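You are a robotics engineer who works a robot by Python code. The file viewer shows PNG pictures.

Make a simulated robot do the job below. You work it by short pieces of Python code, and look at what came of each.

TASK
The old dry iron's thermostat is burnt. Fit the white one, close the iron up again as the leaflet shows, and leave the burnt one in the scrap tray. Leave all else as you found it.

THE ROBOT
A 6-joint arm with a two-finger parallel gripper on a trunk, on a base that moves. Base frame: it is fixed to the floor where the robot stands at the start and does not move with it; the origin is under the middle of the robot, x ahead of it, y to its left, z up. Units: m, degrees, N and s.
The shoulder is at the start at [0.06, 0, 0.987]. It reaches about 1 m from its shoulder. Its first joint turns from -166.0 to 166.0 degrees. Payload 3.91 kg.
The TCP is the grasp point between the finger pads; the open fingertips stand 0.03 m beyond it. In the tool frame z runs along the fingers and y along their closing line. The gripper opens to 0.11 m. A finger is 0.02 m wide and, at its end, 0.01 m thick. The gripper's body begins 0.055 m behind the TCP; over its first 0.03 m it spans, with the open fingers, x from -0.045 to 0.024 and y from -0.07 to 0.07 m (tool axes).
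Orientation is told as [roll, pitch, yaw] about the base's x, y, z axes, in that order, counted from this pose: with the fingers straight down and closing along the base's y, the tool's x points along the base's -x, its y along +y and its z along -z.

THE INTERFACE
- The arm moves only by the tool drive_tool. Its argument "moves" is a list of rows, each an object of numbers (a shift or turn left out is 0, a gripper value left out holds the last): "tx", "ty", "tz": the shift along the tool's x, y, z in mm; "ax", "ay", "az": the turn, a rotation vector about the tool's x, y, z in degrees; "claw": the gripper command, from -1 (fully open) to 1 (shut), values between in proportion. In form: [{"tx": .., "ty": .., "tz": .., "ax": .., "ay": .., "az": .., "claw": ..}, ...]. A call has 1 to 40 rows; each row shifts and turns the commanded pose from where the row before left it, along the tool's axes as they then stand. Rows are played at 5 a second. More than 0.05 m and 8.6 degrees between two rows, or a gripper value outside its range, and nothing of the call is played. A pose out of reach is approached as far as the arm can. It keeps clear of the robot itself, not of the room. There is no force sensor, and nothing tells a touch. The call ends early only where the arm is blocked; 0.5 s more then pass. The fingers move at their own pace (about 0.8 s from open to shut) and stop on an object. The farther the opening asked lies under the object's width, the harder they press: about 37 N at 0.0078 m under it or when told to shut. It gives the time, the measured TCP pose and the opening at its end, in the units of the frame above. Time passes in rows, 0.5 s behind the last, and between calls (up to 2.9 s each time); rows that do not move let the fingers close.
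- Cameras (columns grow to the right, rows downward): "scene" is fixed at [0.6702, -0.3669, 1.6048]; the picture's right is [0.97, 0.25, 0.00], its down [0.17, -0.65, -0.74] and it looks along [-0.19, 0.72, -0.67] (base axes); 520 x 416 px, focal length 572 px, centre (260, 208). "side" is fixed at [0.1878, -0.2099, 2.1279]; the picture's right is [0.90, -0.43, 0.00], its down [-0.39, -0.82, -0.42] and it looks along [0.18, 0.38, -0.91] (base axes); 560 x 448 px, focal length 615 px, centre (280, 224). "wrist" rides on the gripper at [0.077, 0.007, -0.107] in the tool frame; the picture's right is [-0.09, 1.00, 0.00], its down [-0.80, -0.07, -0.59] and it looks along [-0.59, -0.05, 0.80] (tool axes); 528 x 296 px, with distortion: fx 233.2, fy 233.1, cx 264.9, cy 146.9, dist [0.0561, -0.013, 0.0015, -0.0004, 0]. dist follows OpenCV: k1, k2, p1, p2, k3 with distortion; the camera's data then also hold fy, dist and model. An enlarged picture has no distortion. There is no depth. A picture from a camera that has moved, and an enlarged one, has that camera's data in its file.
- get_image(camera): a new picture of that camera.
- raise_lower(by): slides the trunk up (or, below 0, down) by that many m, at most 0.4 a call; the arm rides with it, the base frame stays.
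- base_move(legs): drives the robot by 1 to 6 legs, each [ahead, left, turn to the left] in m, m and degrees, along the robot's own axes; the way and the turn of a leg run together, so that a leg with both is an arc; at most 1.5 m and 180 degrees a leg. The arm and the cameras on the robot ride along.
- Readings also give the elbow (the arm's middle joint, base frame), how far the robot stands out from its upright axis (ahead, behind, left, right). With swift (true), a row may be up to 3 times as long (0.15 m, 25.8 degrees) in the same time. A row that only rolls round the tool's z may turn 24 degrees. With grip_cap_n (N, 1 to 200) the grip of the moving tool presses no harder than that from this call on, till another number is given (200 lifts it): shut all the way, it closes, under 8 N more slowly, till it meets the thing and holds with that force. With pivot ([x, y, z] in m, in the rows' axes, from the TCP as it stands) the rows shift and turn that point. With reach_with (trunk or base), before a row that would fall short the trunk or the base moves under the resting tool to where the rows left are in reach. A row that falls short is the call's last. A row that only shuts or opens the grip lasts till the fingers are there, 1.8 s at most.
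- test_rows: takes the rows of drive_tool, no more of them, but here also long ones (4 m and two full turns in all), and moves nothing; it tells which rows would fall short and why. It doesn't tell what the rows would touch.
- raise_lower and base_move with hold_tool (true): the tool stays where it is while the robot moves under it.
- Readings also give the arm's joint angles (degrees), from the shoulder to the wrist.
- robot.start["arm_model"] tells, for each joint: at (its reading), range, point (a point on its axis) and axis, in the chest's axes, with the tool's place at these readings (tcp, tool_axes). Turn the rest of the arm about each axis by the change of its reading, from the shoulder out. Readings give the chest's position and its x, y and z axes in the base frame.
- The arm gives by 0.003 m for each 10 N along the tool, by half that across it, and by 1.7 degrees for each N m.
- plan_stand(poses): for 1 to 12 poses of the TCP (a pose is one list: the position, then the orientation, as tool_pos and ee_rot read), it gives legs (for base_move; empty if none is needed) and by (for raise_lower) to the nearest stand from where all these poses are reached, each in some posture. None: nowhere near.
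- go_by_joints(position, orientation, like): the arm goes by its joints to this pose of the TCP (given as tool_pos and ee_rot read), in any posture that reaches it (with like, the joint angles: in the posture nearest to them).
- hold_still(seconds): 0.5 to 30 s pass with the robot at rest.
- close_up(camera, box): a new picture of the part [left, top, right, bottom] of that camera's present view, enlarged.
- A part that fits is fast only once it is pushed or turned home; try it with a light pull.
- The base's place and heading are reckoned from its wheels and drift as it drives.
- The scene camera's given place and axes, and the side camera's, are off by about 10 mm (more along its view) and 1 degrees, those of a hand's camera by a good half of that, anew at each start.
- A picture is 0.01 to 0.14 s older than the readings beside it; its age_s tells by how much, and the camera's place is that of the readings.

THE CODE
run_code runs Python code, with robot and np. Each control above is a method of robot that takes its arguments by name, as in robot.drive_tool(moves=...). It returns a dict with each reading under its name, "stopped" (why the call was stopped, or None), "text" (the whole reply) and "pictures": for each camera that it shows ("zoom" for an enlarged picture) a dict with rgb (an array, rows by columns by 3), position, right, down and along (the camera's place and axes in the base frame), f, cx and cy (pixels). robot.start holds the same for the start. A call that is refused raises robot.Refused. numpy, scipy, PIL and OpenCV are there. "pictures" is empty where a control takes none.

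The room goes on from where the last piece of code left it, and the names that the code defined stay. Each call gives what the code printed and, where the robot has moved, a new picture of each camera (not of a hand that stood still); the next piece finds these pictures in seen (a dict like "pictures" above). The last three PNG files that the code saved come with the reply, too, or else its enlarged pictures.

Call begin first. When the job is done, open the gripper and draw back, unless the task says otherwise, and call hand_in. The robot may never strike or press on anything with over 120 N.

Request:
begin()

```text
The code runs in /workdir/runs/start0.
time: 0.0
tool_pos: [0.4402, -0.2382, 1.0628]
ee_rot: [0.0, -0.1, 0.0]
opening: 0.1101
joint angles: [23.7, 20.9, 0.0, 83.5, 0.0, 75.6, -23.7]
elbow: [0.1593, -0.0431, 1.4049]
trunk travel left (down, up): [-0.402, 0.138]
robot x, y, heading: [0.002, 0.0004, -0.1]
stands out: [0.515, 0.28, 0.28, 0.309]
chest position: [0.0005, -0.0009, 0.9885]
chest axes: [[1.0, 0.0, -0.0007], [0.0, 1.0, 0.0006], [0.0007, -0.0006, 1.0]]
at 0 s; pictures: scene, wrist, side
```

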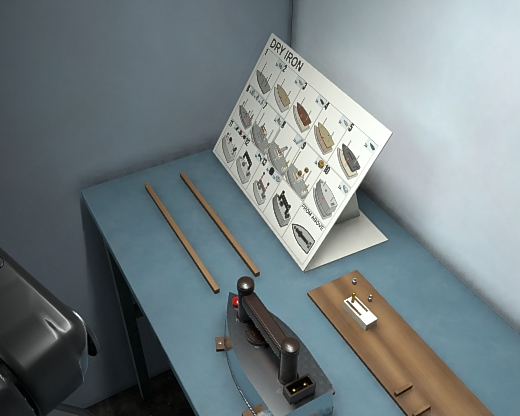

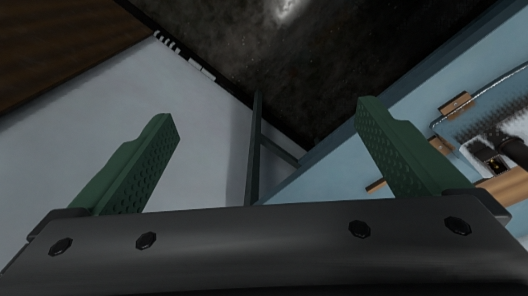

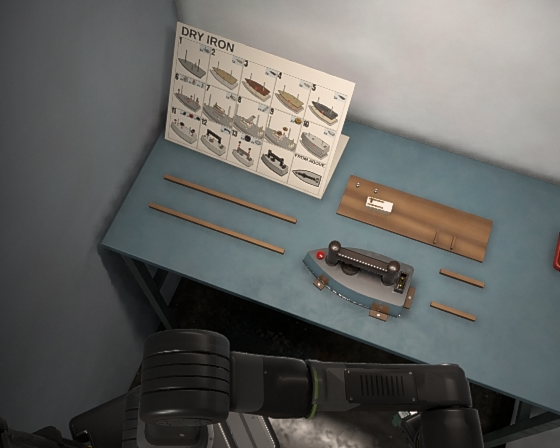

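```python
import json
from PIL import Image
print({k:v for k,v in robot.start.items() if k not in('pictures',)})
def save(p,name,scale=1):
    im=Image.fromarray(p['rgb'])
    if scale!=1: im=im.resize((int(im.width*scale),int(im.height*scale)),Image.LANCZOS)
    im.save(name)
r=robot.close_up(camera='side',box=[155,10,365,205])
print(r['text']); print({k:v for k,v in r['pictures']['zoom'].items() if k!='rgb'}, r['pictures']['zoom']['rgb'].shape)
save(r['pictures']['zoom'],'a.png')
r=robot.close_up(camera='scene',box=[200,20,400,280]);save(r['pictures']['zoom'],'b.png')
r=robot.close_up(camera='side',box=[290,160,500,330]);save(r['pictures']['zoom'],'c.png')
```

```text
{'stopped': None, 'text': 'time: 0.0\ntool_pos: [0.4402, -0.2382, 1.0628]\nee_rot: [0.0, -0.1, 0.0]\nopening: 0.1101\njoint angles: [23.7, 20.9, 0.0, 83.5, 0.0, 75.6, -23.7]\nelbow: [0.1593, -0.0431, 1.4049]\ntrunk travel left (down, up): [-0.402, 0.138]\nrobot x, y, heading: [0.002, 0.0004, -0.1]\nstands out: [0.515, 0.28, 0.28, 0.309]\nchest position: [0.0005, -0.0009, 0.9885]\nchest axes: [[1.0, 0.0, -0.0007], [0.0, 1.0, 0.0006], [0.0007, -0.0006, 1.0]]', 'time': 0.0, 'tool_pos': [0.4402, -0.2382, 1.0628], 'ee_rot': [0.0, -0.1, 0.0], 'opening': 0.1101, 'joint angles': [23.7, 20.9, 0.0, 83.5, 0.0, 75.6, -23.7], 'elbow': [0.1593, -0.0431, 1.4049], 'trunk travel left (down, up)': [-0.402, 0.138], 'robot x, y, heading': [0.002, 0.0004, -0.1], 'stands out': [0.515, 0.28, 0.28, 0.309], 'chest position': [0.0005, -0.0009, 0.9885], 'chest axes': [[1.0, 0.0, -0.0007], [0.0, 1.0, 0.0006], [0.0007, -0.0006, 1.0]], 'arm_model': {'at': [23.74, 20.92, 0.0, 83.47, 0.0, 75.61, -23.74], 'range': [[-164.0, 164.0], [-84.0, 118.0], [0.0, 0.0], [2.0, 152.0], [-164.0, 164.0], [-115.0, 115.0], [-172.0, 172.0]], 'point': [[0.0595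, 0.0005, -0.1798], [0.0594, 0.0006, 0.0002], [0.1014, -0.0179, 0.1207], [0.1569, -0.0422, 0.4198], [0.2477, -0.0821, 0.3428], [0.4386, -0.2372, 0.2822], [0.4386, -0.2373, 0.2122]], 'axis': [[0.0007, -0.0006, -1.0], [0.4026, 0.9154, -0.0003], [0.0, 0.0, 0.0], [0.4026, 0.9154, -0.0003], [0.8868, -0.3901, -0.2476], [0.4026, 0.9154, -0.0003], [0.0007, -0.0007, -1.0]], 'slides': [False, False, False, False, False, False, False], 'tcp': [0.4387, -0.2374, 0.0772], 'tool_axes': [[-1.0, 0.0, -0.0007], [0.0, 1.0, -0.0007], [0.0007, -0.0007, -1.0]]}}
2.30 times; it has an f, cx and cy of its own
{'position': array([ 0.1878, -0.2099,  2.1279]), 'right': array([ 0.9045, -0.4264,  0.    ]), 'down': array([-0.3872, -0.8215, -0.4186]), 'along': array([ 0.1785,  0.3787, -0.9082]), 'f': 1413.9, 'cx': 325.9, 'cy': 491.7, 'age_s': 0.081} (448, 560, 3)
at 0 s; pictures: a.png, b.png, c.png
```

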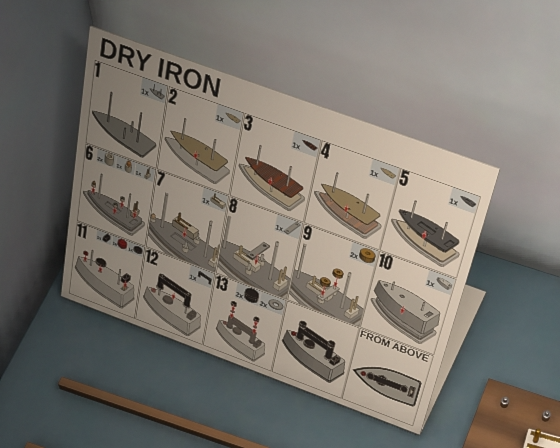

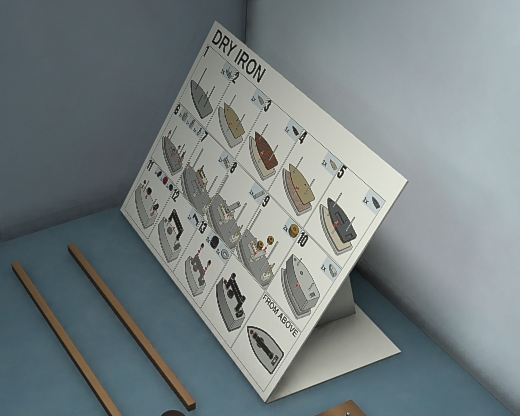

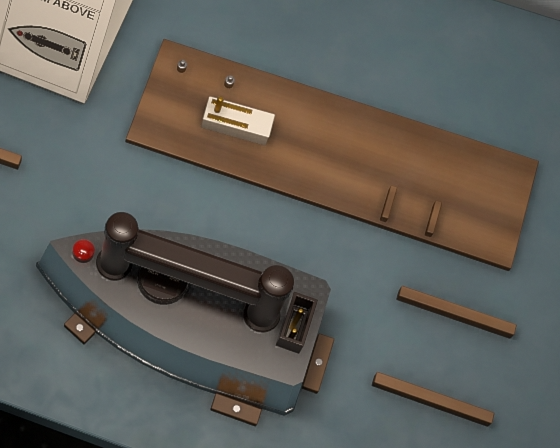

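```python
def zoom(cam,box,name=None,scale=1):
    r=robot.close_up(camera=cam,box=[float(b) for b in box]); p=r['pictures']['zoom']
    if name: save(p,name,scale)
    return p
zoom('side',[168,70,248,134],'a.png',2)
zoom('side',[225,90,305,154],'b.png',2)
zoom('side',[165,105,245,169],'c.png',2)
```

```text
at 0 s; pictures: a.png, b.png, c.png
```

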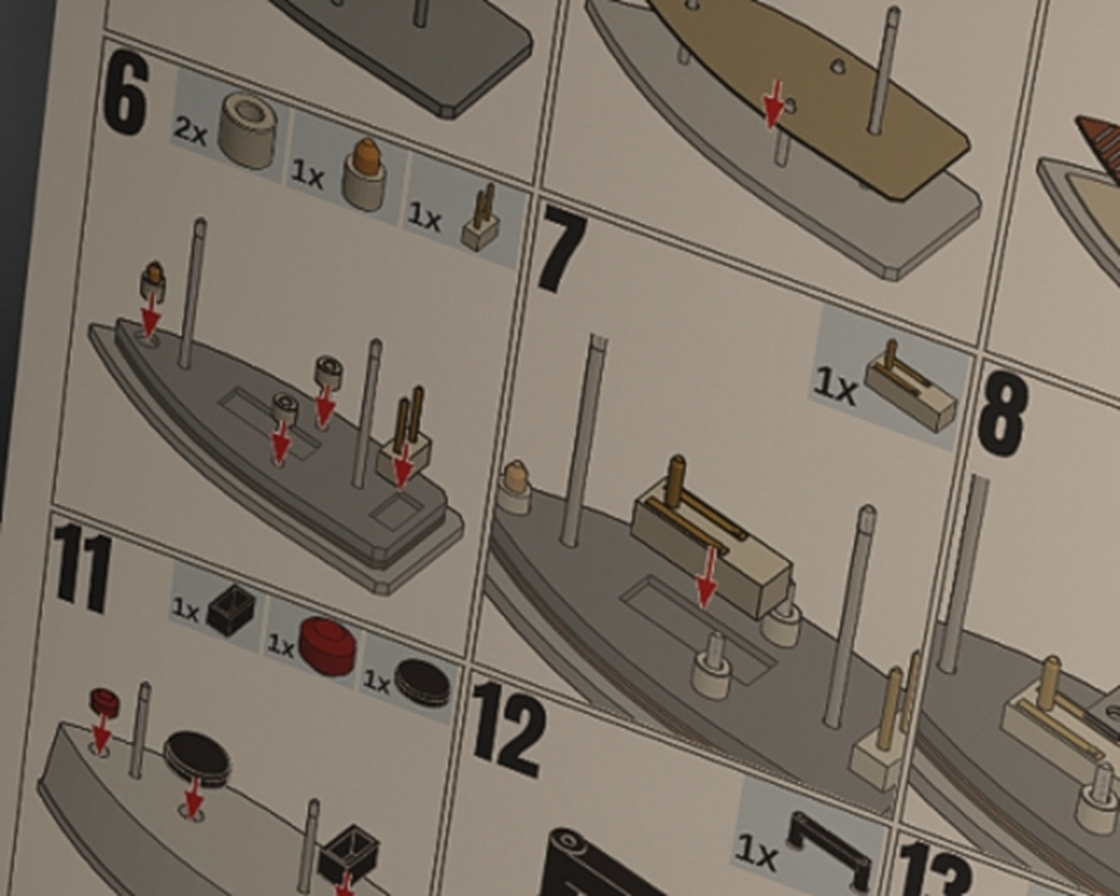

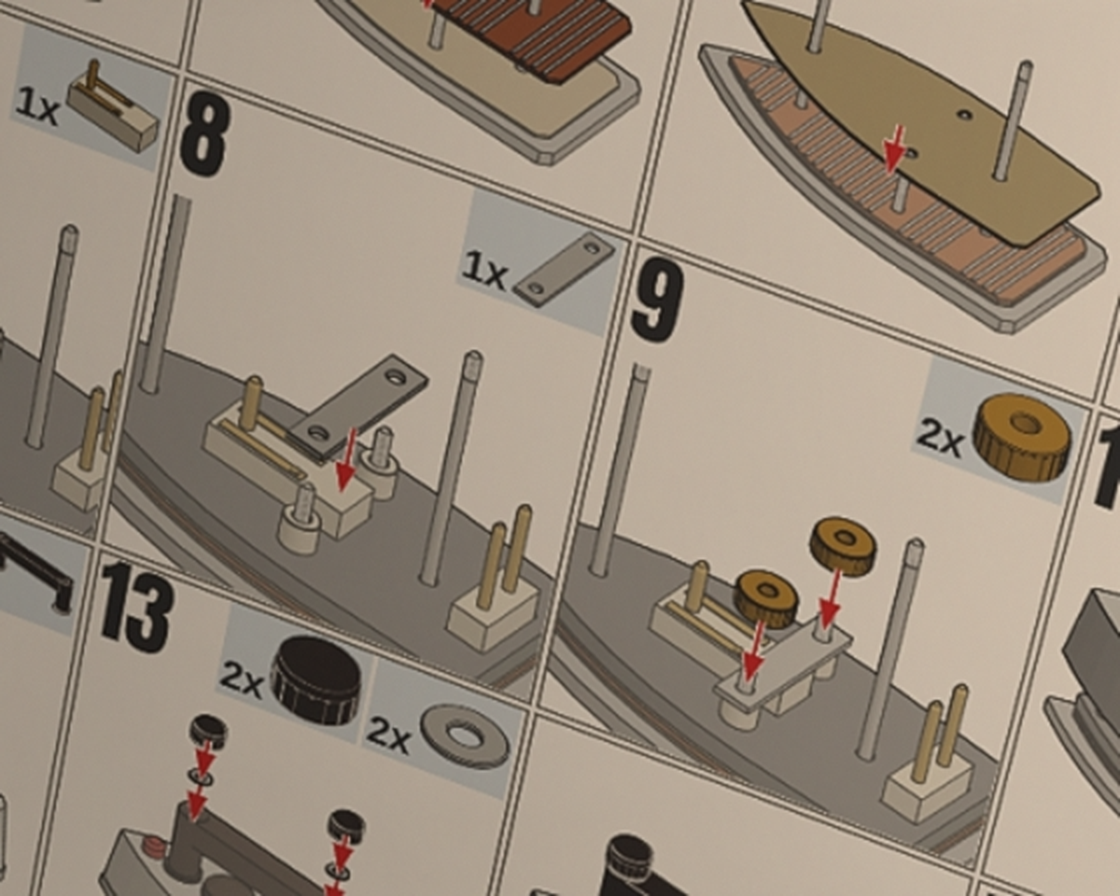

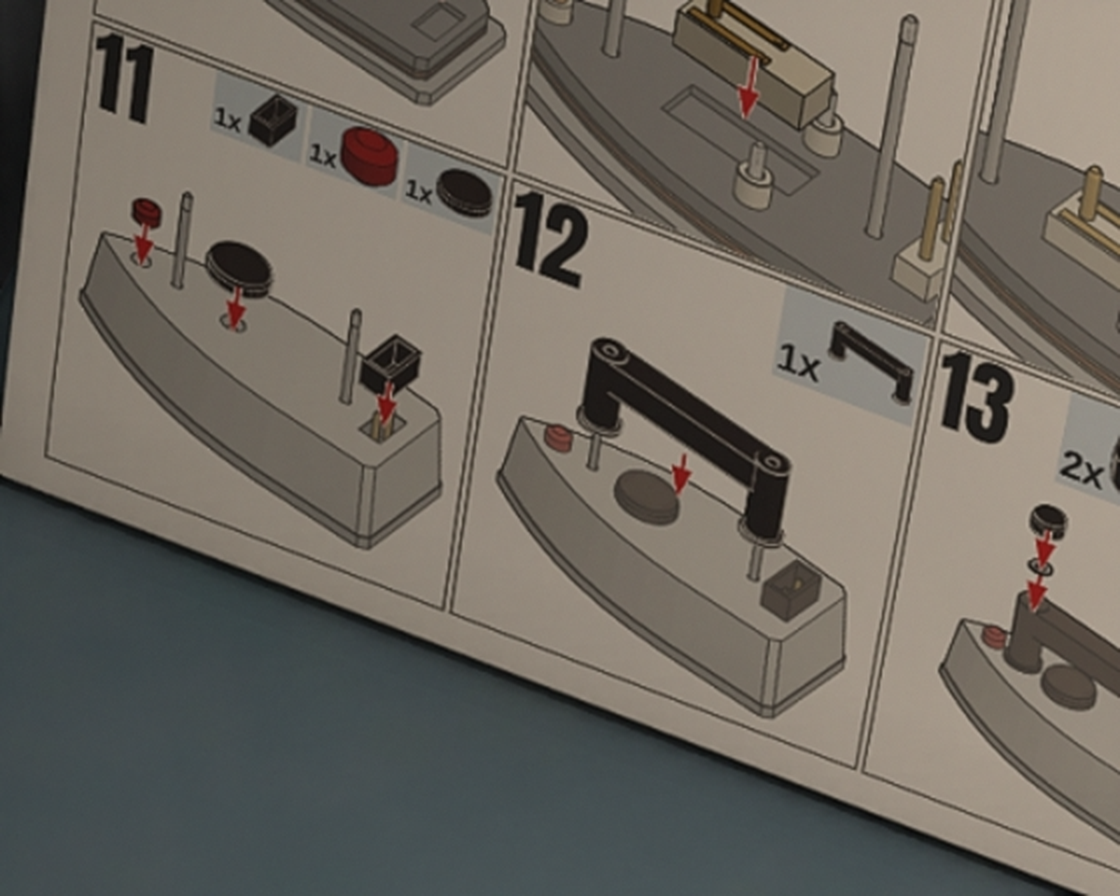

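```python
zoom('side',[220,130,300,194],'a.png',2)
zoom('side',[270,115,360,200],'b.png',2)
zoom('side',[300,225,420,325],'c.png',2)
```

```text
at 0 s; pictures: a.png, b.png, c.png
```

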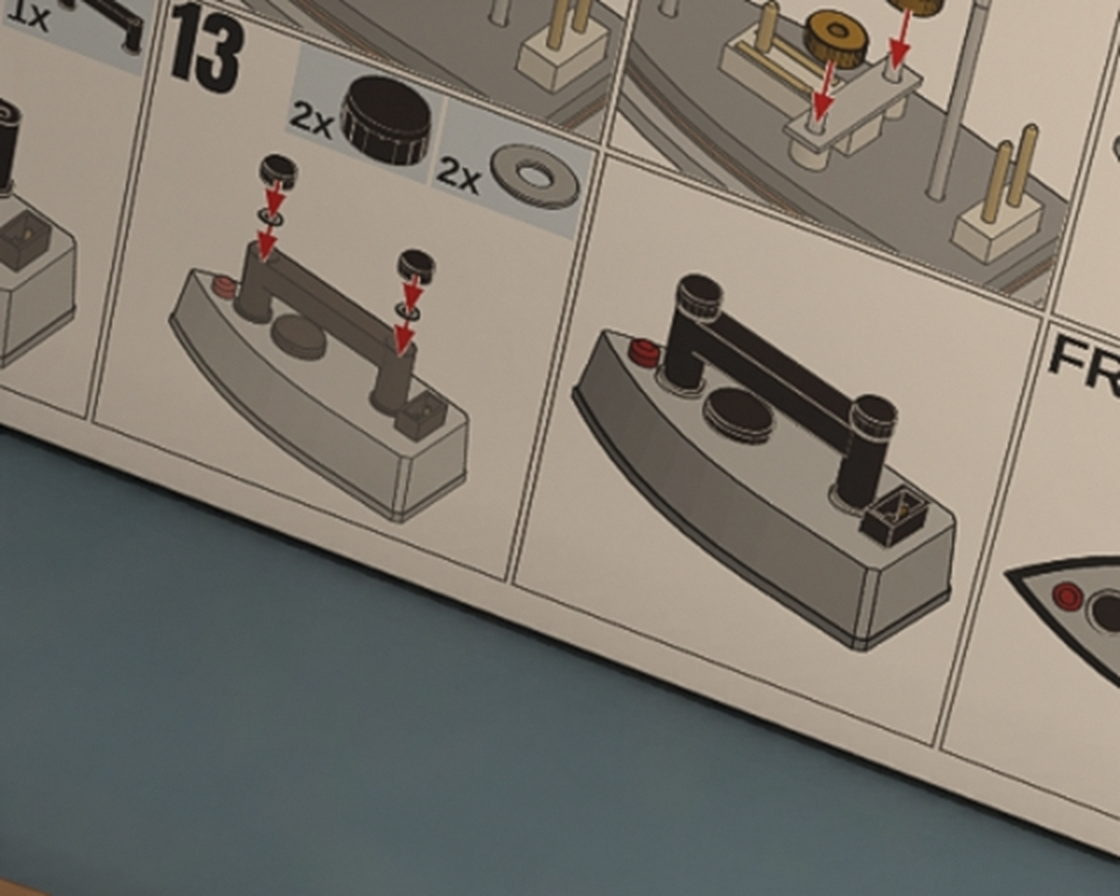

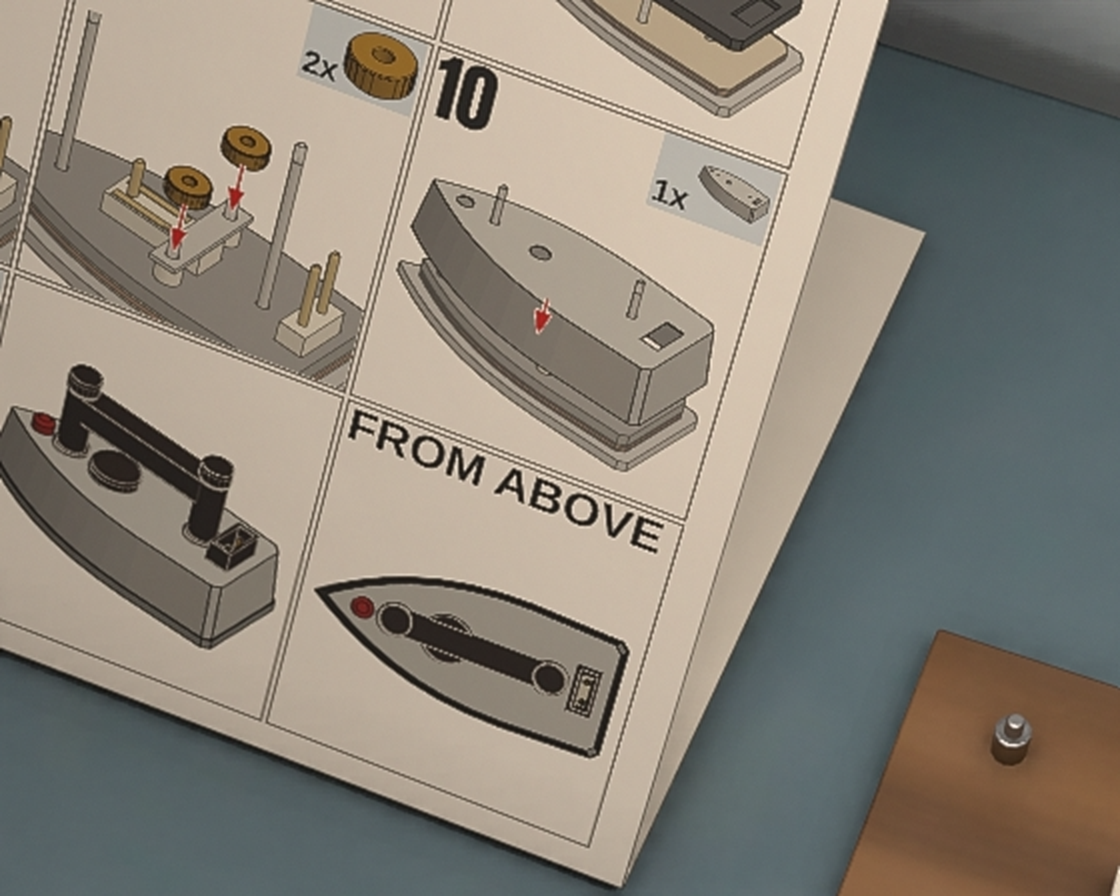

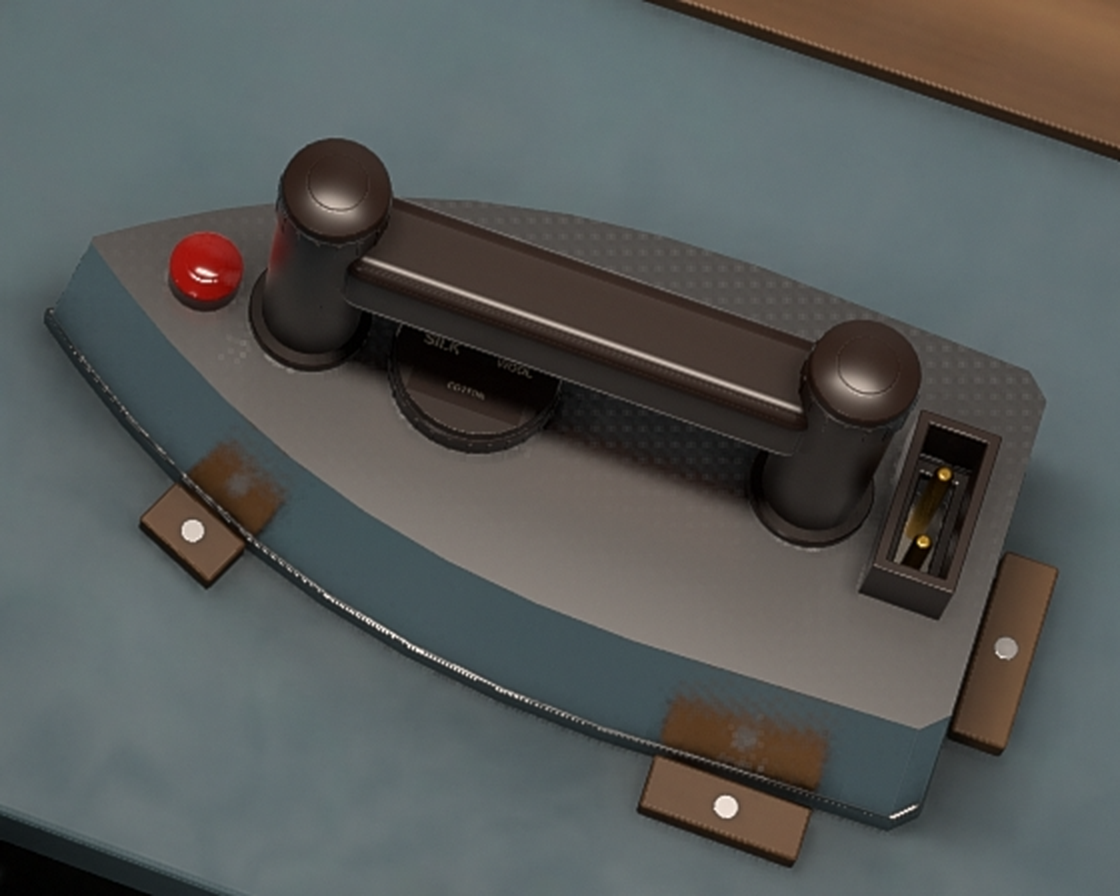

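```python
zoom('scene',[200,270,350,416],'a.png',2)
zoom('scene',[310,260,450,416],'b.png',2)
zoom('side',[335,165,425,230],'c.png',2)
```

```text
at 0 s; pictures: a.png, b.png, c.png
```

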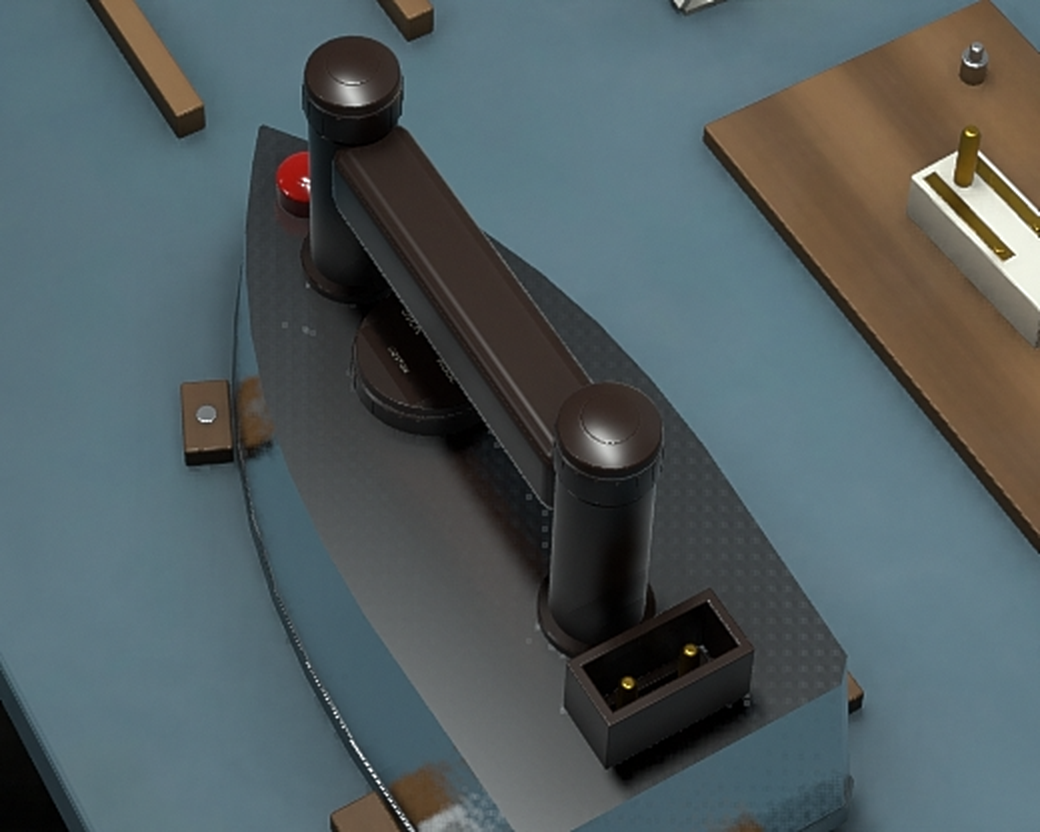

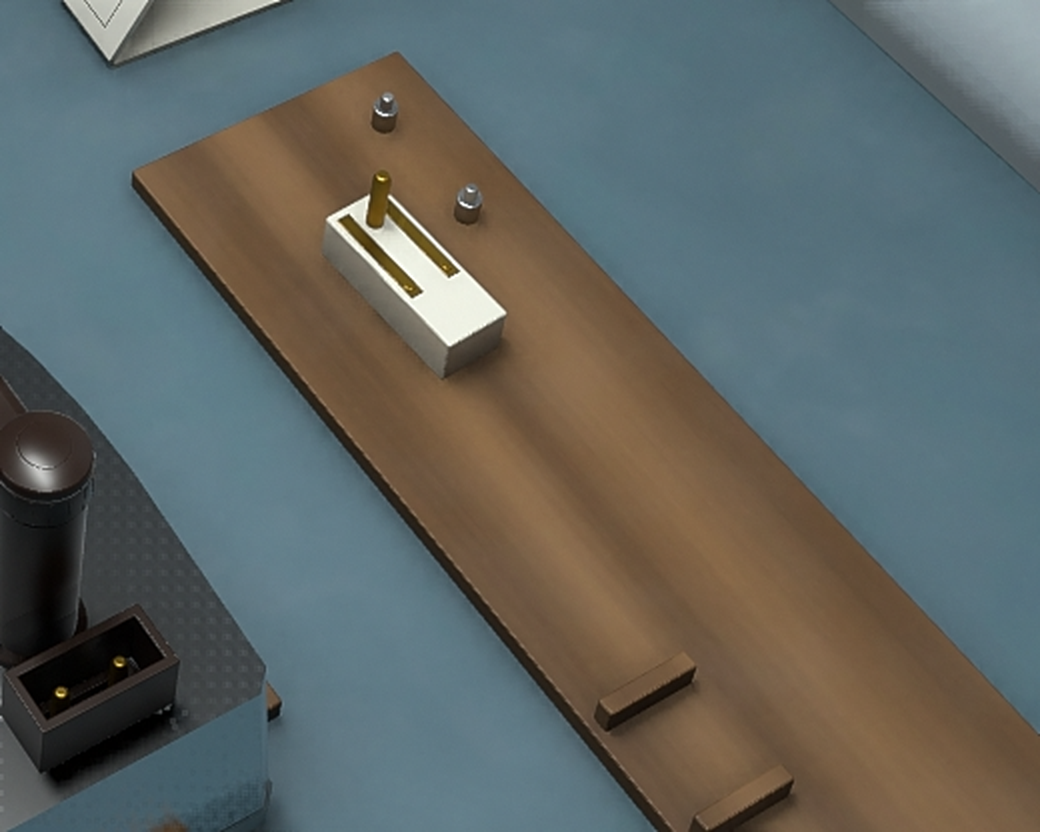

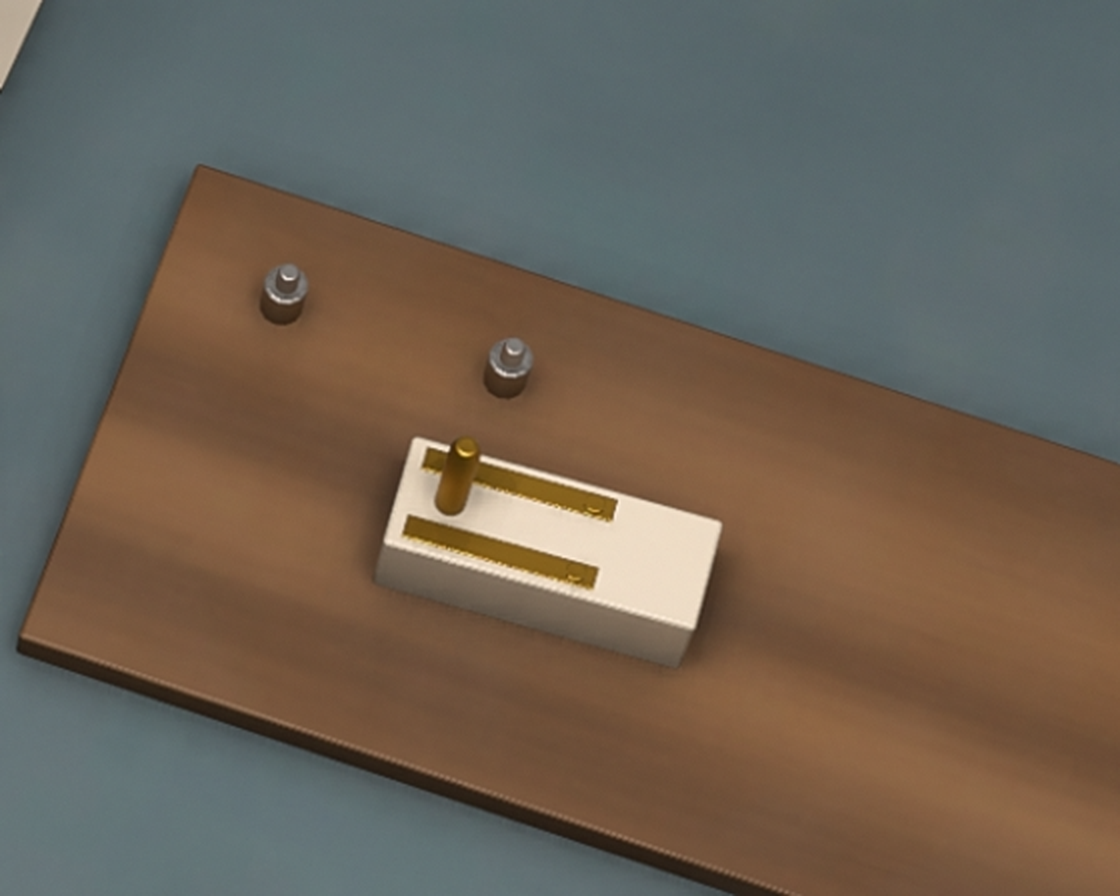

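```python
import time, cv2
from scipy.spatial.transform import Rotation as Rot
np.set_printoptions(precision=4,suppress=True,linewidth=160)
def ray(p,u,v):
    d=np.array(p['along'])+np.array(p['right'])*(u-p['cx'])/p['f']+np.array(p['down'])*(v-p['cy'])/p['f']
    return np.array(p['position'],float),d/np.linalg.norm(d)
def proj(p,X):
    d=np.asarray(X,float)-np.array(p['position']); z=d@np.array(p['along'])
    return np.stack([p['cx']+p['f']*(d@np.array(p['right']))/z,p['cy']+p['f']*(d@np.array(p['down']))/z],-1)
def tri(rays):
    A=np.zeros((3,3));b=np.zeros(3)
    for o,d in rays:
        M=np.eye(3)-np.outer(d,d);A+=M;b+=M@o
    X=np.linalg.solve(A,b)
    return X,[float(np.linalg.norm(np.cross(X-o,d))) for o,d in rays]
def onz(p,u,v,z):
    o,d=ray(p,u,v);return o+d*(z-o[2])/d[2]
sI=zoom('side',[300,225,420,325]); cI=zoom('scene',[200,270,350,416])
sB=zoom('side',[335,165,425,230]); cB=zoom('scene',[310,260,450,416])
for n,a,ua,b,ub in [('capF',sI,(337,183),cI,(352,66)),('capR',sI,(866,365),cI,(610,417)),('tip',sI,(94,238),cI,(262,126)),('screw',sI,(192,530),cI,(206,413)),
  ('pin1',sI,(944,474),cI,(690,650)),('pin2',sI,(922,541),cI,(627,683)),
  ('peg1',sB,(288,271),cB,(387,97)),('peg2',sB,(513,346),cB,(471,188)),('thpin',sB,(466,446),cB,(381,176)),('bc',sB,(20,637),cB,(133,173)),('bc2',sB,(199,166),cB,(398,53)),('thc',sB,(694,627),cB,(447,347)),('thc2',sB,(721,522),cB,(506,313)),('thc3',sB,(385,541),cB,(326,219))]:
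    print(n,tri([ray(a,ua[0]/2,ua[1]/2),ray(b,ub[0]/2,ub[1]/2)]))
print({k:v for k,v in robot.start['pictures']['wrist'].items() if k!='rgb'})
```

```text
capF (array([0.5041, 0.1916, 0.9303]), [0.00410014486498364, 0.0041001448649836125])
capR (array([0.5953, 0.1   , 0.928 ]), [0.0032944484199130247, 0.0032944484199130242])
tip (array([0.4639, 0.2317, 0.8468]), [0.004969872365364175, 0.004969872365364178])
screw (array([0.4637, 0.1688, 0.7881]), [0.0052910552569663824, 0.005291055256966399])
pin1 (array([0.6224, 0.0853, 0.857 ]), [0.0037220324649781702, 0.00372203246497796])
pin2 (array([0.6088, 0.0724, 0.8568]), [0.003976961719255888, 0.003976961719256047])
peg1 (array([0.6661, 0.3593, 0.7983]), [0.003941704099028945, 0.003941704099028952])
peg2 (array([0.6988, 0.3265, 0.7973]), [0.0035313427501700084, 0.0035313427501697647])
thpin (array([0.6688, 0.2994, 0.8264]), [0.00374580907440135, 0.003745809074401408])
bc (array([0.5856, 0.3159, 0.7839]), [0.004350991353607676, 0.004350991353607794])
bc2 (array([0.6669, 0.3947, 0.783 ]), [0.003815487157209645, 0.003815487157209727])
thc (array([0.6989, 0.2562, 0.801 ]), [0.003944959518826562, 0.003944959518826535])
thc2 (array([0.7154, 0.2744, 0.8005]), [0.003342373343919758, 0.0033423733439198614])
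thc3 (array([0.6535, 0.2973, 0.8022]), [0.003997836709072576, 0.0039978367090724365])
{'position': array([ 0.3626, -0.2335,  1.171 ]), 'right': array([0.0883, 0.9961, 0.001 ]), 'down': array([ 0.8004, -0.0716,  0.5952]), 'along': array([ 0.5929, -0.0518, -0.8036]), 'f': 233.2, 'cx': 264.9, 'cy': 146.9, 'fy': 233.1, 'dist': array([ 0.0561, -0.013 ,  0.0015, -0.0004,  0.    ]), 'model': 'radial', 'age_s': 0.101}
at 0 s; pictures: 015_zoom.png, 016_zoom.png, 017_zoom.png
```

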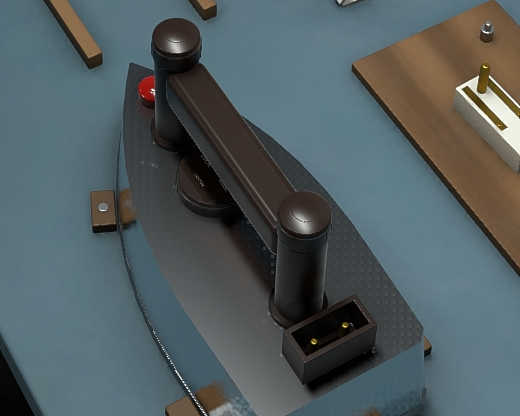

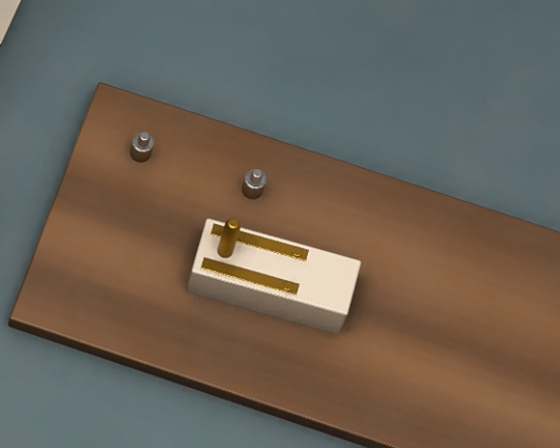

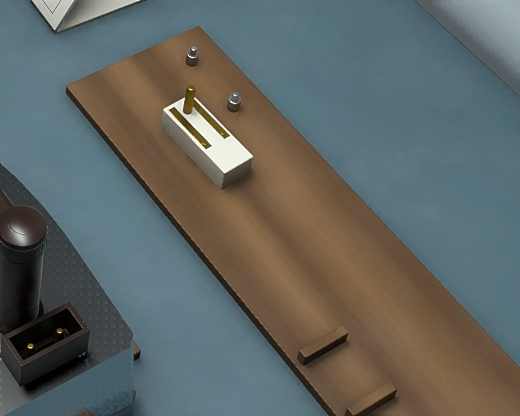

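```python
S0=robot.start['pictures']['side']; C0=robot.start['pictures']['scene']
U=np.array([1,-1,0])/2**.5; V=np.array([1,1,0])/2**.5; Z=np.array([0,0,1.])
def uvz(X): X=np.asarray(X); return np.array([X@U,X@V,X[2]])
def xyz(u,v,z): return u*U+v*V+z*Z
for n,uv,z in [('tray',(557,250),.79),('r1a',(164,178),.79),('r1b',(297,219),.79),('r2a',(150,205),.79),('r2b',(284,250),.79),('s1a',(441,271),.79),('s1b',(485,284),.79),('s2a',(431,305),.79),('s2b',(475,317),.79),('bd1',(352,176),.783),('bd2',(492,221),.783),('bd3',(483,261),.783),('bd4',(336,212),.783),('leaf',(322,198),.775),('leaf2',(165,141),.775),('tabc',(102,244),.775),('tabe',(560,424),.775)]:
    X=onz(S0,*uv,z);print(n,X,uvz(X))
X=tri([ray(S0,355,83),ray(C0,393,131)])[0];print('leaf top',X,uvz(X))
R0=np.diag([-1.,1,-1])
def Rof(rpy): return Rot.from_euler('xyz',rpy,degrees=True).as_matrix()@R0
def rpyof(R): return Rot.from_matrix(R@R0.T).as_euler('xyz',degrees=True)
class St: pass
st=St(); st.p=np.array(robot.start['tool_pos']); st.R=Rof([0,0,0]); st.claw=-1.; st.last=robot.start
def rows_to(p,R,p0,Rr,step=0.03,astep=8.0,claw=None,nmin=1):
    dp=p-p0; rv=Rot.from_matrix(Rr.T@R).as_rotvec(degrees=True)
    n=int(max(nmin,np.ceil(np.linalg.norm(dp)/step-1e-9),np.ceil(np.linalg.norm(rv)/astep-1e-9)))
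    rows=[];Rc=Rr.copy();dR=Rot.from_rotvec(rv/n,degrees=True).as_matrix()
    for i in range(n):
        t=Rc.T@dp/n*1000
        r=dict(tx=float(t[0]),ty=float(t[1]),tz=float(t[2]),ax=float(rv[0]/n),ay=float(rv[1]/n),az=float(rv[2]/n))
        if claw is not None: r['claw']=float(claw)
        rows.append(r);Rc=Rc@dR
    return rows
print(robot.test_rows(moves=rows_to(np.array([.5,.1,1.06]),Rof([0,0,45]),st.p,st.R))['text'])
```

```text
tray [1.0104 0.0098 0.79  ] [0.7075 0.7214 0.79  ]
r1a [0.2442 0.5842 0.79  ] [-0.2404  0.5857  0.79  ]
r1b [0.4933 0.3425 0.79  ] [0.1066 0.591  0.79  ]
r2a [0.1869 0.5285 0.79  ] [-0.2416  0.5059  0.79  ]
r2b [0.4306 0.2832 0.79  ] [0.1042 0.5047 0.79  ]
s1a [0.7365 0.081  0.79  ] [0.4635 0.578  0.79  ]
s1b [0.811  0.0108 0.79  ] [0.5658 0.5811 0.79  ]
s2a [0.6732 0.0206 0.79  ] [0.4615 0.4906 0.79  ]
s2b [ 0.7478 -0.0454  0.79  ] [0.5609 0.4966 0.79  ]
bd1 [0.6709 0.3936 0.783 ] [0.1961 0.7527 0.783 ]
bd2 [0.918  0.1401 0.783 ] [0.5501 0.7482 0.783 ]
bd3 [0.8414 0.0619 0.783 ] [0.5511 0.6387 0.783 ]
bd4 [0.5888 0.3219 0.783 ] [0.1887 0.644  0.783 ]
leaf [0.5776 0.374  0.775 ] [0.144  0.6729 0.775 ]
leaf2 [0.2858 0.6942 0.775 ] [-0.2888  0.6929  0.775 ]
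tabc [0.0473 0.4877 0.775 ] [-0.3114  0.3784  0.775 ]
tabe [ 0.7892 -0.3165  0.775 ] [0.7819 0.3342 0.775 ]
leaf top [0.6847 0.4689 1.0557] [0.1526 0.8157 1.0557]
every row is in reach
at 0 s; pictures: scene, wrist, side
```

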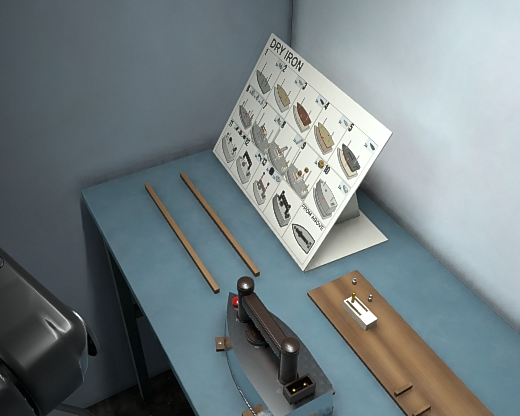

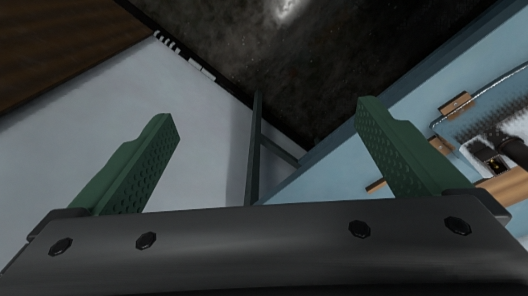

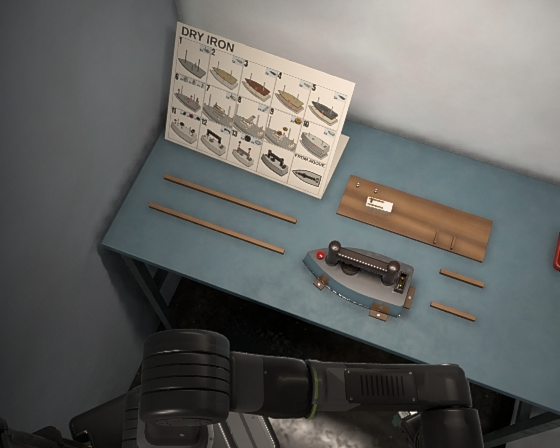

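```python
def drive(rows,**kw):
    out=None
    for i in range(0,len(rows),40):
        out=robot.drive_tool(moves=rows[i:i+40],**kw); st.last=out
        if out['stopped']:
            print('STOPPED',out['stopped']); st.p=np.array(out['tool_pos']); st.R=Rof(out['ee_rot']); return out
    return out
def status(tag=''):
    o=st.last; p=np.array(o['tool_pos']); 
    print(tag,'t',o['time'],'uvz',uvz(p),'err mm',np.round(uvz(p-st.p)*1000,1),'rot',o['ee_rot'],'open',o['opening'],'j',o['joint angles'])
def go(p=None,R=None,claw=None,step=0.03,astep=8.0,nmin=1,wait=0,quiet=False,**kw):
    p=st.p.copy() if p is None else np.array(p,float); R=st.R.copy() if R is None else R
    rows=rows_to(p,R,st.p,st.R,step,astep,claw,nmin)+[{'tx':0.0}]*wait
    st.p=p;st.R=R
    if claw is not None: st.claw=claw
    o=drive(rows,**kw)
    if not quiet: status()
    return o
def Ry(yaw): return Rof([0,0,yaw])
def cl(w): return float(np.clip(1-2*w/0.11,-1,1))
def flip(p):
    q=dict(p);H,W=p['rgb'].shape[:2]
    q['rgb']=p['rgb'][::-1,::-1].copy();q['right']=-np.array(p['right']);q['down']=-np.array(p['down']);q['cx']=W-1-p['cx'];q['cy']=H-1-p['cy'];return q
o=go(xyz(.29,.40,1.06),Ry(45),wait=2)
print(o['text'])
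```

```text
t 3.5 uvz [0.2891 0.3991 1.0619] err mm [-0.9 -0.9  1.9] rot [0.1, -0.1, 45.1] open 0.1101 j [-18.9, 19.1, 0.0, 86.1, 0.1, 74.7, -26.2]
time: 3.5
tool_pos: [0.4866, 0.0778, 1.0619]
ee_rot: [0.1, -0.1, 45.1]
opening: 0.1101
joint angles: [-18.9, 19.1, 0.0, 86.1, 0.1, 74.7, -26.2]
elbow: [0.1481, 0.0304, 1.4104]
joints allow a turn about the tool's z of: [190.0, -140.0]
trunk travel left (down, up): [-0.402, 0.138]
robot x, y, heading: [0.002, 0.0004, -0.1]
stands out: [0.544, 0.28, 0.28, 0.28]
chest position: [0.0008, 0.0002, 0.987]
chest axes: [[1.0, 0.0, -0.0007], [0.0, 1.0, -0.0003], [0.0007, 0.0003, 1.0]]
at 4 s; pictures: scene, wrist, side
```

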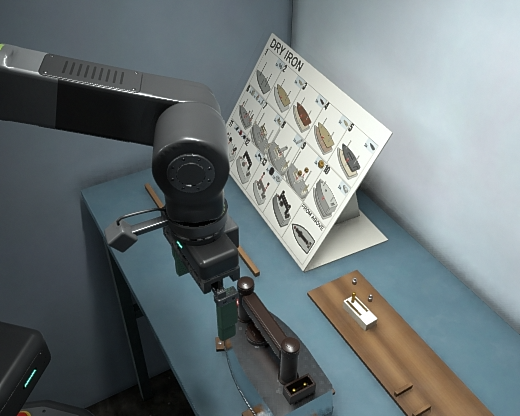

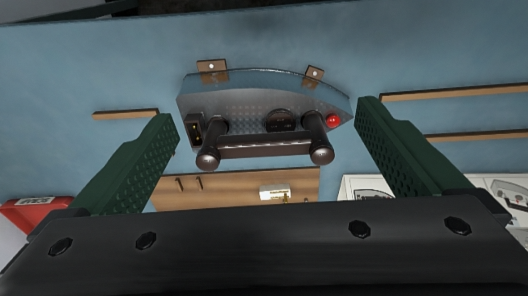

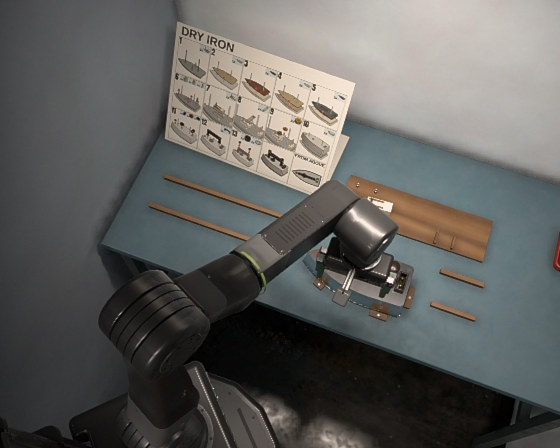

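```python
def wz(box,name=None,scale=1,fl=True):
    r=robot.close_up(camera='wrist',box=[float(b) for b in box]); p=r['pictures']['zoom']
    if fl: p=flip(p)
    p['cmd_p']=st.p.copy();p['cmd_R']=st.R.copy();p['mp']=np.array(st.last['tool_pos']);p['mR']=Rof(st.last['ee_rot'])
    if name: save(p,name,scale)
    return p
p=wz([165,50,365,180],'a.png',2); print({k:v for k,v in p.items() if k!='rgb'},p['rgb'].shape)
p=wz([280,100,368,175],'b.png',2); print({k:v for k,v in p.items() if k!='rgb'})
zoom('scene',[100,190,290,350],'c.png',2)
r=robot.get_image(camera='wrist'); print(r.keys()); print({k:v for k,v in r['pictures']['wrist'].items() if k!='rgb'})
```

```text
{'position': array([0.4272, 0.0261, 1.1691]), 'right': array([ 0.641 , -0.7676,  0.0007]), 'down': array([-0.6166, -0.5155, -0.595 ]), 'along': array([ 0.457 ,  0.3809, -0.8037]), 'f': 534.2, 'cx': 263.5, 'cy': 74.6, 'age_s': 0.094, 'cmd_p': array([0.4879, 0.0778, 1.06  ]), 'cmd_R': array([[-0.7071, -0.7071,  0.    ],
       [-0.7071,  0.7071,  0.    ],
       [ 0.    ,  0.    , -1.    ]]), 'mp': array([0.4866, 0.0778, 1.0619]), 'mR': array([[-0.7059, -0.7083, -0.    ],
       [-0.7083,  0.7059,  0.0025],
       [-0.0017,  0.0017, -1.    ]])} (296, 528, 3)
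{'position': array([0.4272, 0.0261, 1.1691]), 'right': array([ 0.641 , -0.7676,  0.0007]), 'down': array([-0.6166, -0.5155, -0.595 ]), 'along': array([ 0.457 ,  0.3809, -0.8037]), 'f': 921.6, 'cx': 494.7, 'cy': 110.0, 'age_s': 0.094, 'cmd_p': array([0.4879, 0.0778, 1.06  ]), 'cmd_R': array([[-0.7071, -0.7071,  0.    ],
       [-0.7071,  0.7071,  0.    ],
       [ 0.    ,  0.    , -1.    ]]), 'mp': array([0.4866, 0.0778, 1.0619]), 'mR': array([[-0.7059, -0.7083, -0.    ],
       [-0.7083,  0.7059,  0.0025],
       [-0.0017,  0.0017, -1.    ]])}
dict_keys(['stopped', 'text', 'taken', 'pictures'])
{'position': array([0.4272, 0.0261, 1.1691]), 'right': array([-0.641 ,  0.7676, -0.0007]), 'down': array([0.6166, 0.5155, 0.595 ]), 'along': array([ 0.457 ,  0.3809, -0.8037]), 'f': 233.2, 'cx': 264.9, 'cy': 146.9, 'fy': 233.1, 'dist': array([ 0.0561, -0.013 ,  0.0015, -0.0004,  0.    ]), 'model': 'radial', 'age_s': 0.094}
at 4 s; pictures: a.png, b.png, c.png
```

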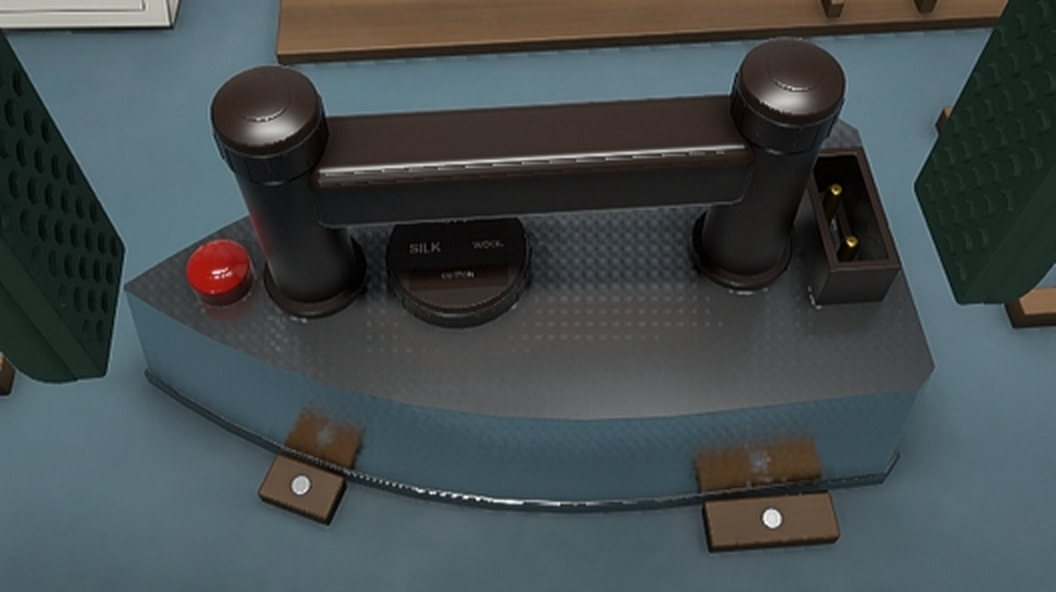

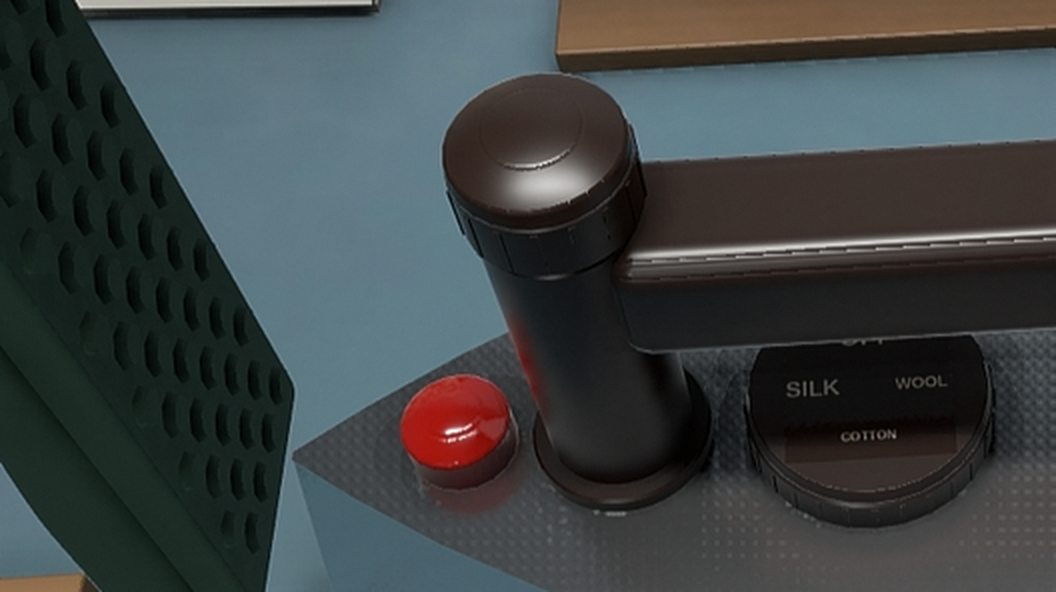

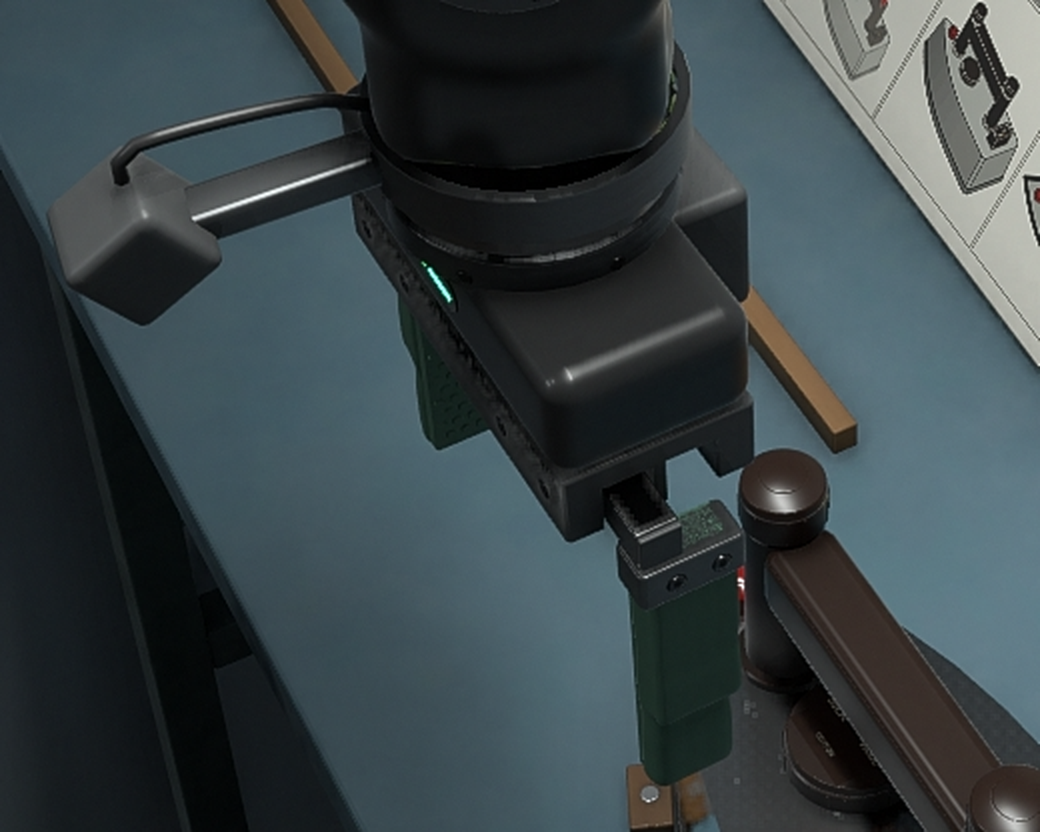

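```python
import os,pickle
os.makedirs('d',exist_ok=True)
def mosaic(k=4,reg=(60,0,470,215)):
    # undistorted high-res wrist picture, upright
    f=233.2*k; bw,bh=528/k,296/k
    x0,y0,x1,y1=reg
    nx=int(np.ceil((x1-x0)/(bw*0.92))); ny=int(np.ceil((y1-y0)/(bh*0.92)))
    W=int((x1-x0)*k);H=int((y1-y0)*k);cx=(264.9-x0)*k;cy=(146.9-y0)*k
    acc=np.zeros((H,W,3),np.float32);wt=np.zeros((H,W),np.float32)
    for yy in np.linspace(y0,y1-bh,ny):
        for xx in np.linspace(x0,x1-bw,nx):
            p=robot.close_up(camera='wrist',box=[float(xx),float(yy),float(xx+bw),float(yy+bh)])['pictures']['zoom']
            s=f/p['f'];M=np.array([[s,0,cx-s*p['cx']],[0,s,cy-s*p['cy']]])
            h,w=p['rgb'].shape[:2]
            m=np.minimum(np.minimum(np.arange(w),np.arange(w)[::-1])[None,:],np.minimum(np.arange(h),np.arange(h)[::-1])[:,None]).astype(np.float32).clip(0,12)
            mm=cv2.warpAffine(m,M,(W,H));acc+=cv2.warpAffine(p['rgb'].astype(np.float32),M,(W,H),flags=cv2.INTER_CUBIC,borderMode=cv2.BORDER_REPLICATE)*mm[...,None];wt+=mm
    q=dict(p);q.update(rgb=(acc/np.maximum(wt,1e-6)[...,None]).clip(0,255).astype(np.uint8),f=f,cx=cx,cy=cy)
    q=flip(q);q['cmd_p']=st.p.copy();q['cmd_R']=st.R.copy();q['mp']=np.array(st.last['tool_pos']);q['mR']=Rof(st.last['ee_rot']);q['open']=st.last['opening']
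    return q
t=time.time();m=mosaic();print(time.time()-t,m['rgb'].shape)
cal=[m]
for (u,v,z,yaw) in [(.29,.44,1.02,45),(.22,.47,1.02,0),(.22,.49,1.02,-45),(.27,.52,1.02,-90),(.29,.54,1.02,-130)]:
    go(xyz(u,v,z),Ry(yaw),wait=3); cal.append(mosaic())
print(time.time()-t)
def sheet(ims,name,cols=2,w=640):
    ims=[Image.fromarray(i['rgb'] if isinstance(i,dict) else i) for i in ims]
    ims=[i.resize((w,int(i.height*w/i.width)),Image.LANCZOS) for i in ims];h=max(i.height for i in ims)
    S=Image.new('RGB',(w*cols,h*((len(ims)+cols-1)//cols)))
    for k,i in enumerate(ims):S.paste(i,(w*(k%cols),h*(k//cols)))
    S.save(name)
sheet(cal,'a.png')
```

```text
20.511647701263428 (860, 1640, 3)
 t 4.6 uvz [0.2872 0.4404 1.0216] err mm [-2.8  0.4  1.6] rot [0.1, -0.1, 45.1] open 0.1101 j [-21.2, 25.5, 0.0, 84.6, 0.1, 69.9, -23.8]
 t 6.5 uvz [0.2181 0.4705 1.0208] err mm [-1.9  0.5  0.8] rot [0.0, 0.3, -0.3] open 0.1101 j [-30.6, 25.1, 0.0, 85.2, 0.1, 69.9, 30.8]
 t 8.4 uvz [0.2184 0.4927 1.02  ] err mm [-1.6  2.7  0. ] rot [-0.3, -0.1, -45.1] open 0.1101 j [-31.3, 27.5, 0.0, 81.7, -0.1, 71.1, 76.4]
 t 10.3 uvz [0.2695 0.52   1.0199] err mm [-0.5  0.  -0.1] rot [-0.2, -0.2, -90.2] open 0.1101 j [-26.5, 33.1, 0.0, 73.1, -0.1, 74.0, 116.7]
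 t 12.1 uvz [0.2898 0.5392 1.0206] err mm [-0.2 -0.8  0.6] rot [0.0, -0.2, -129.9] open 0.1101 j [-25.3, 36.3, 0.0, 68.0, -0.1, 75.8, 155.3]
114.68182325363159
at 12 s; pictures: scene, wrist, side, a.png
```

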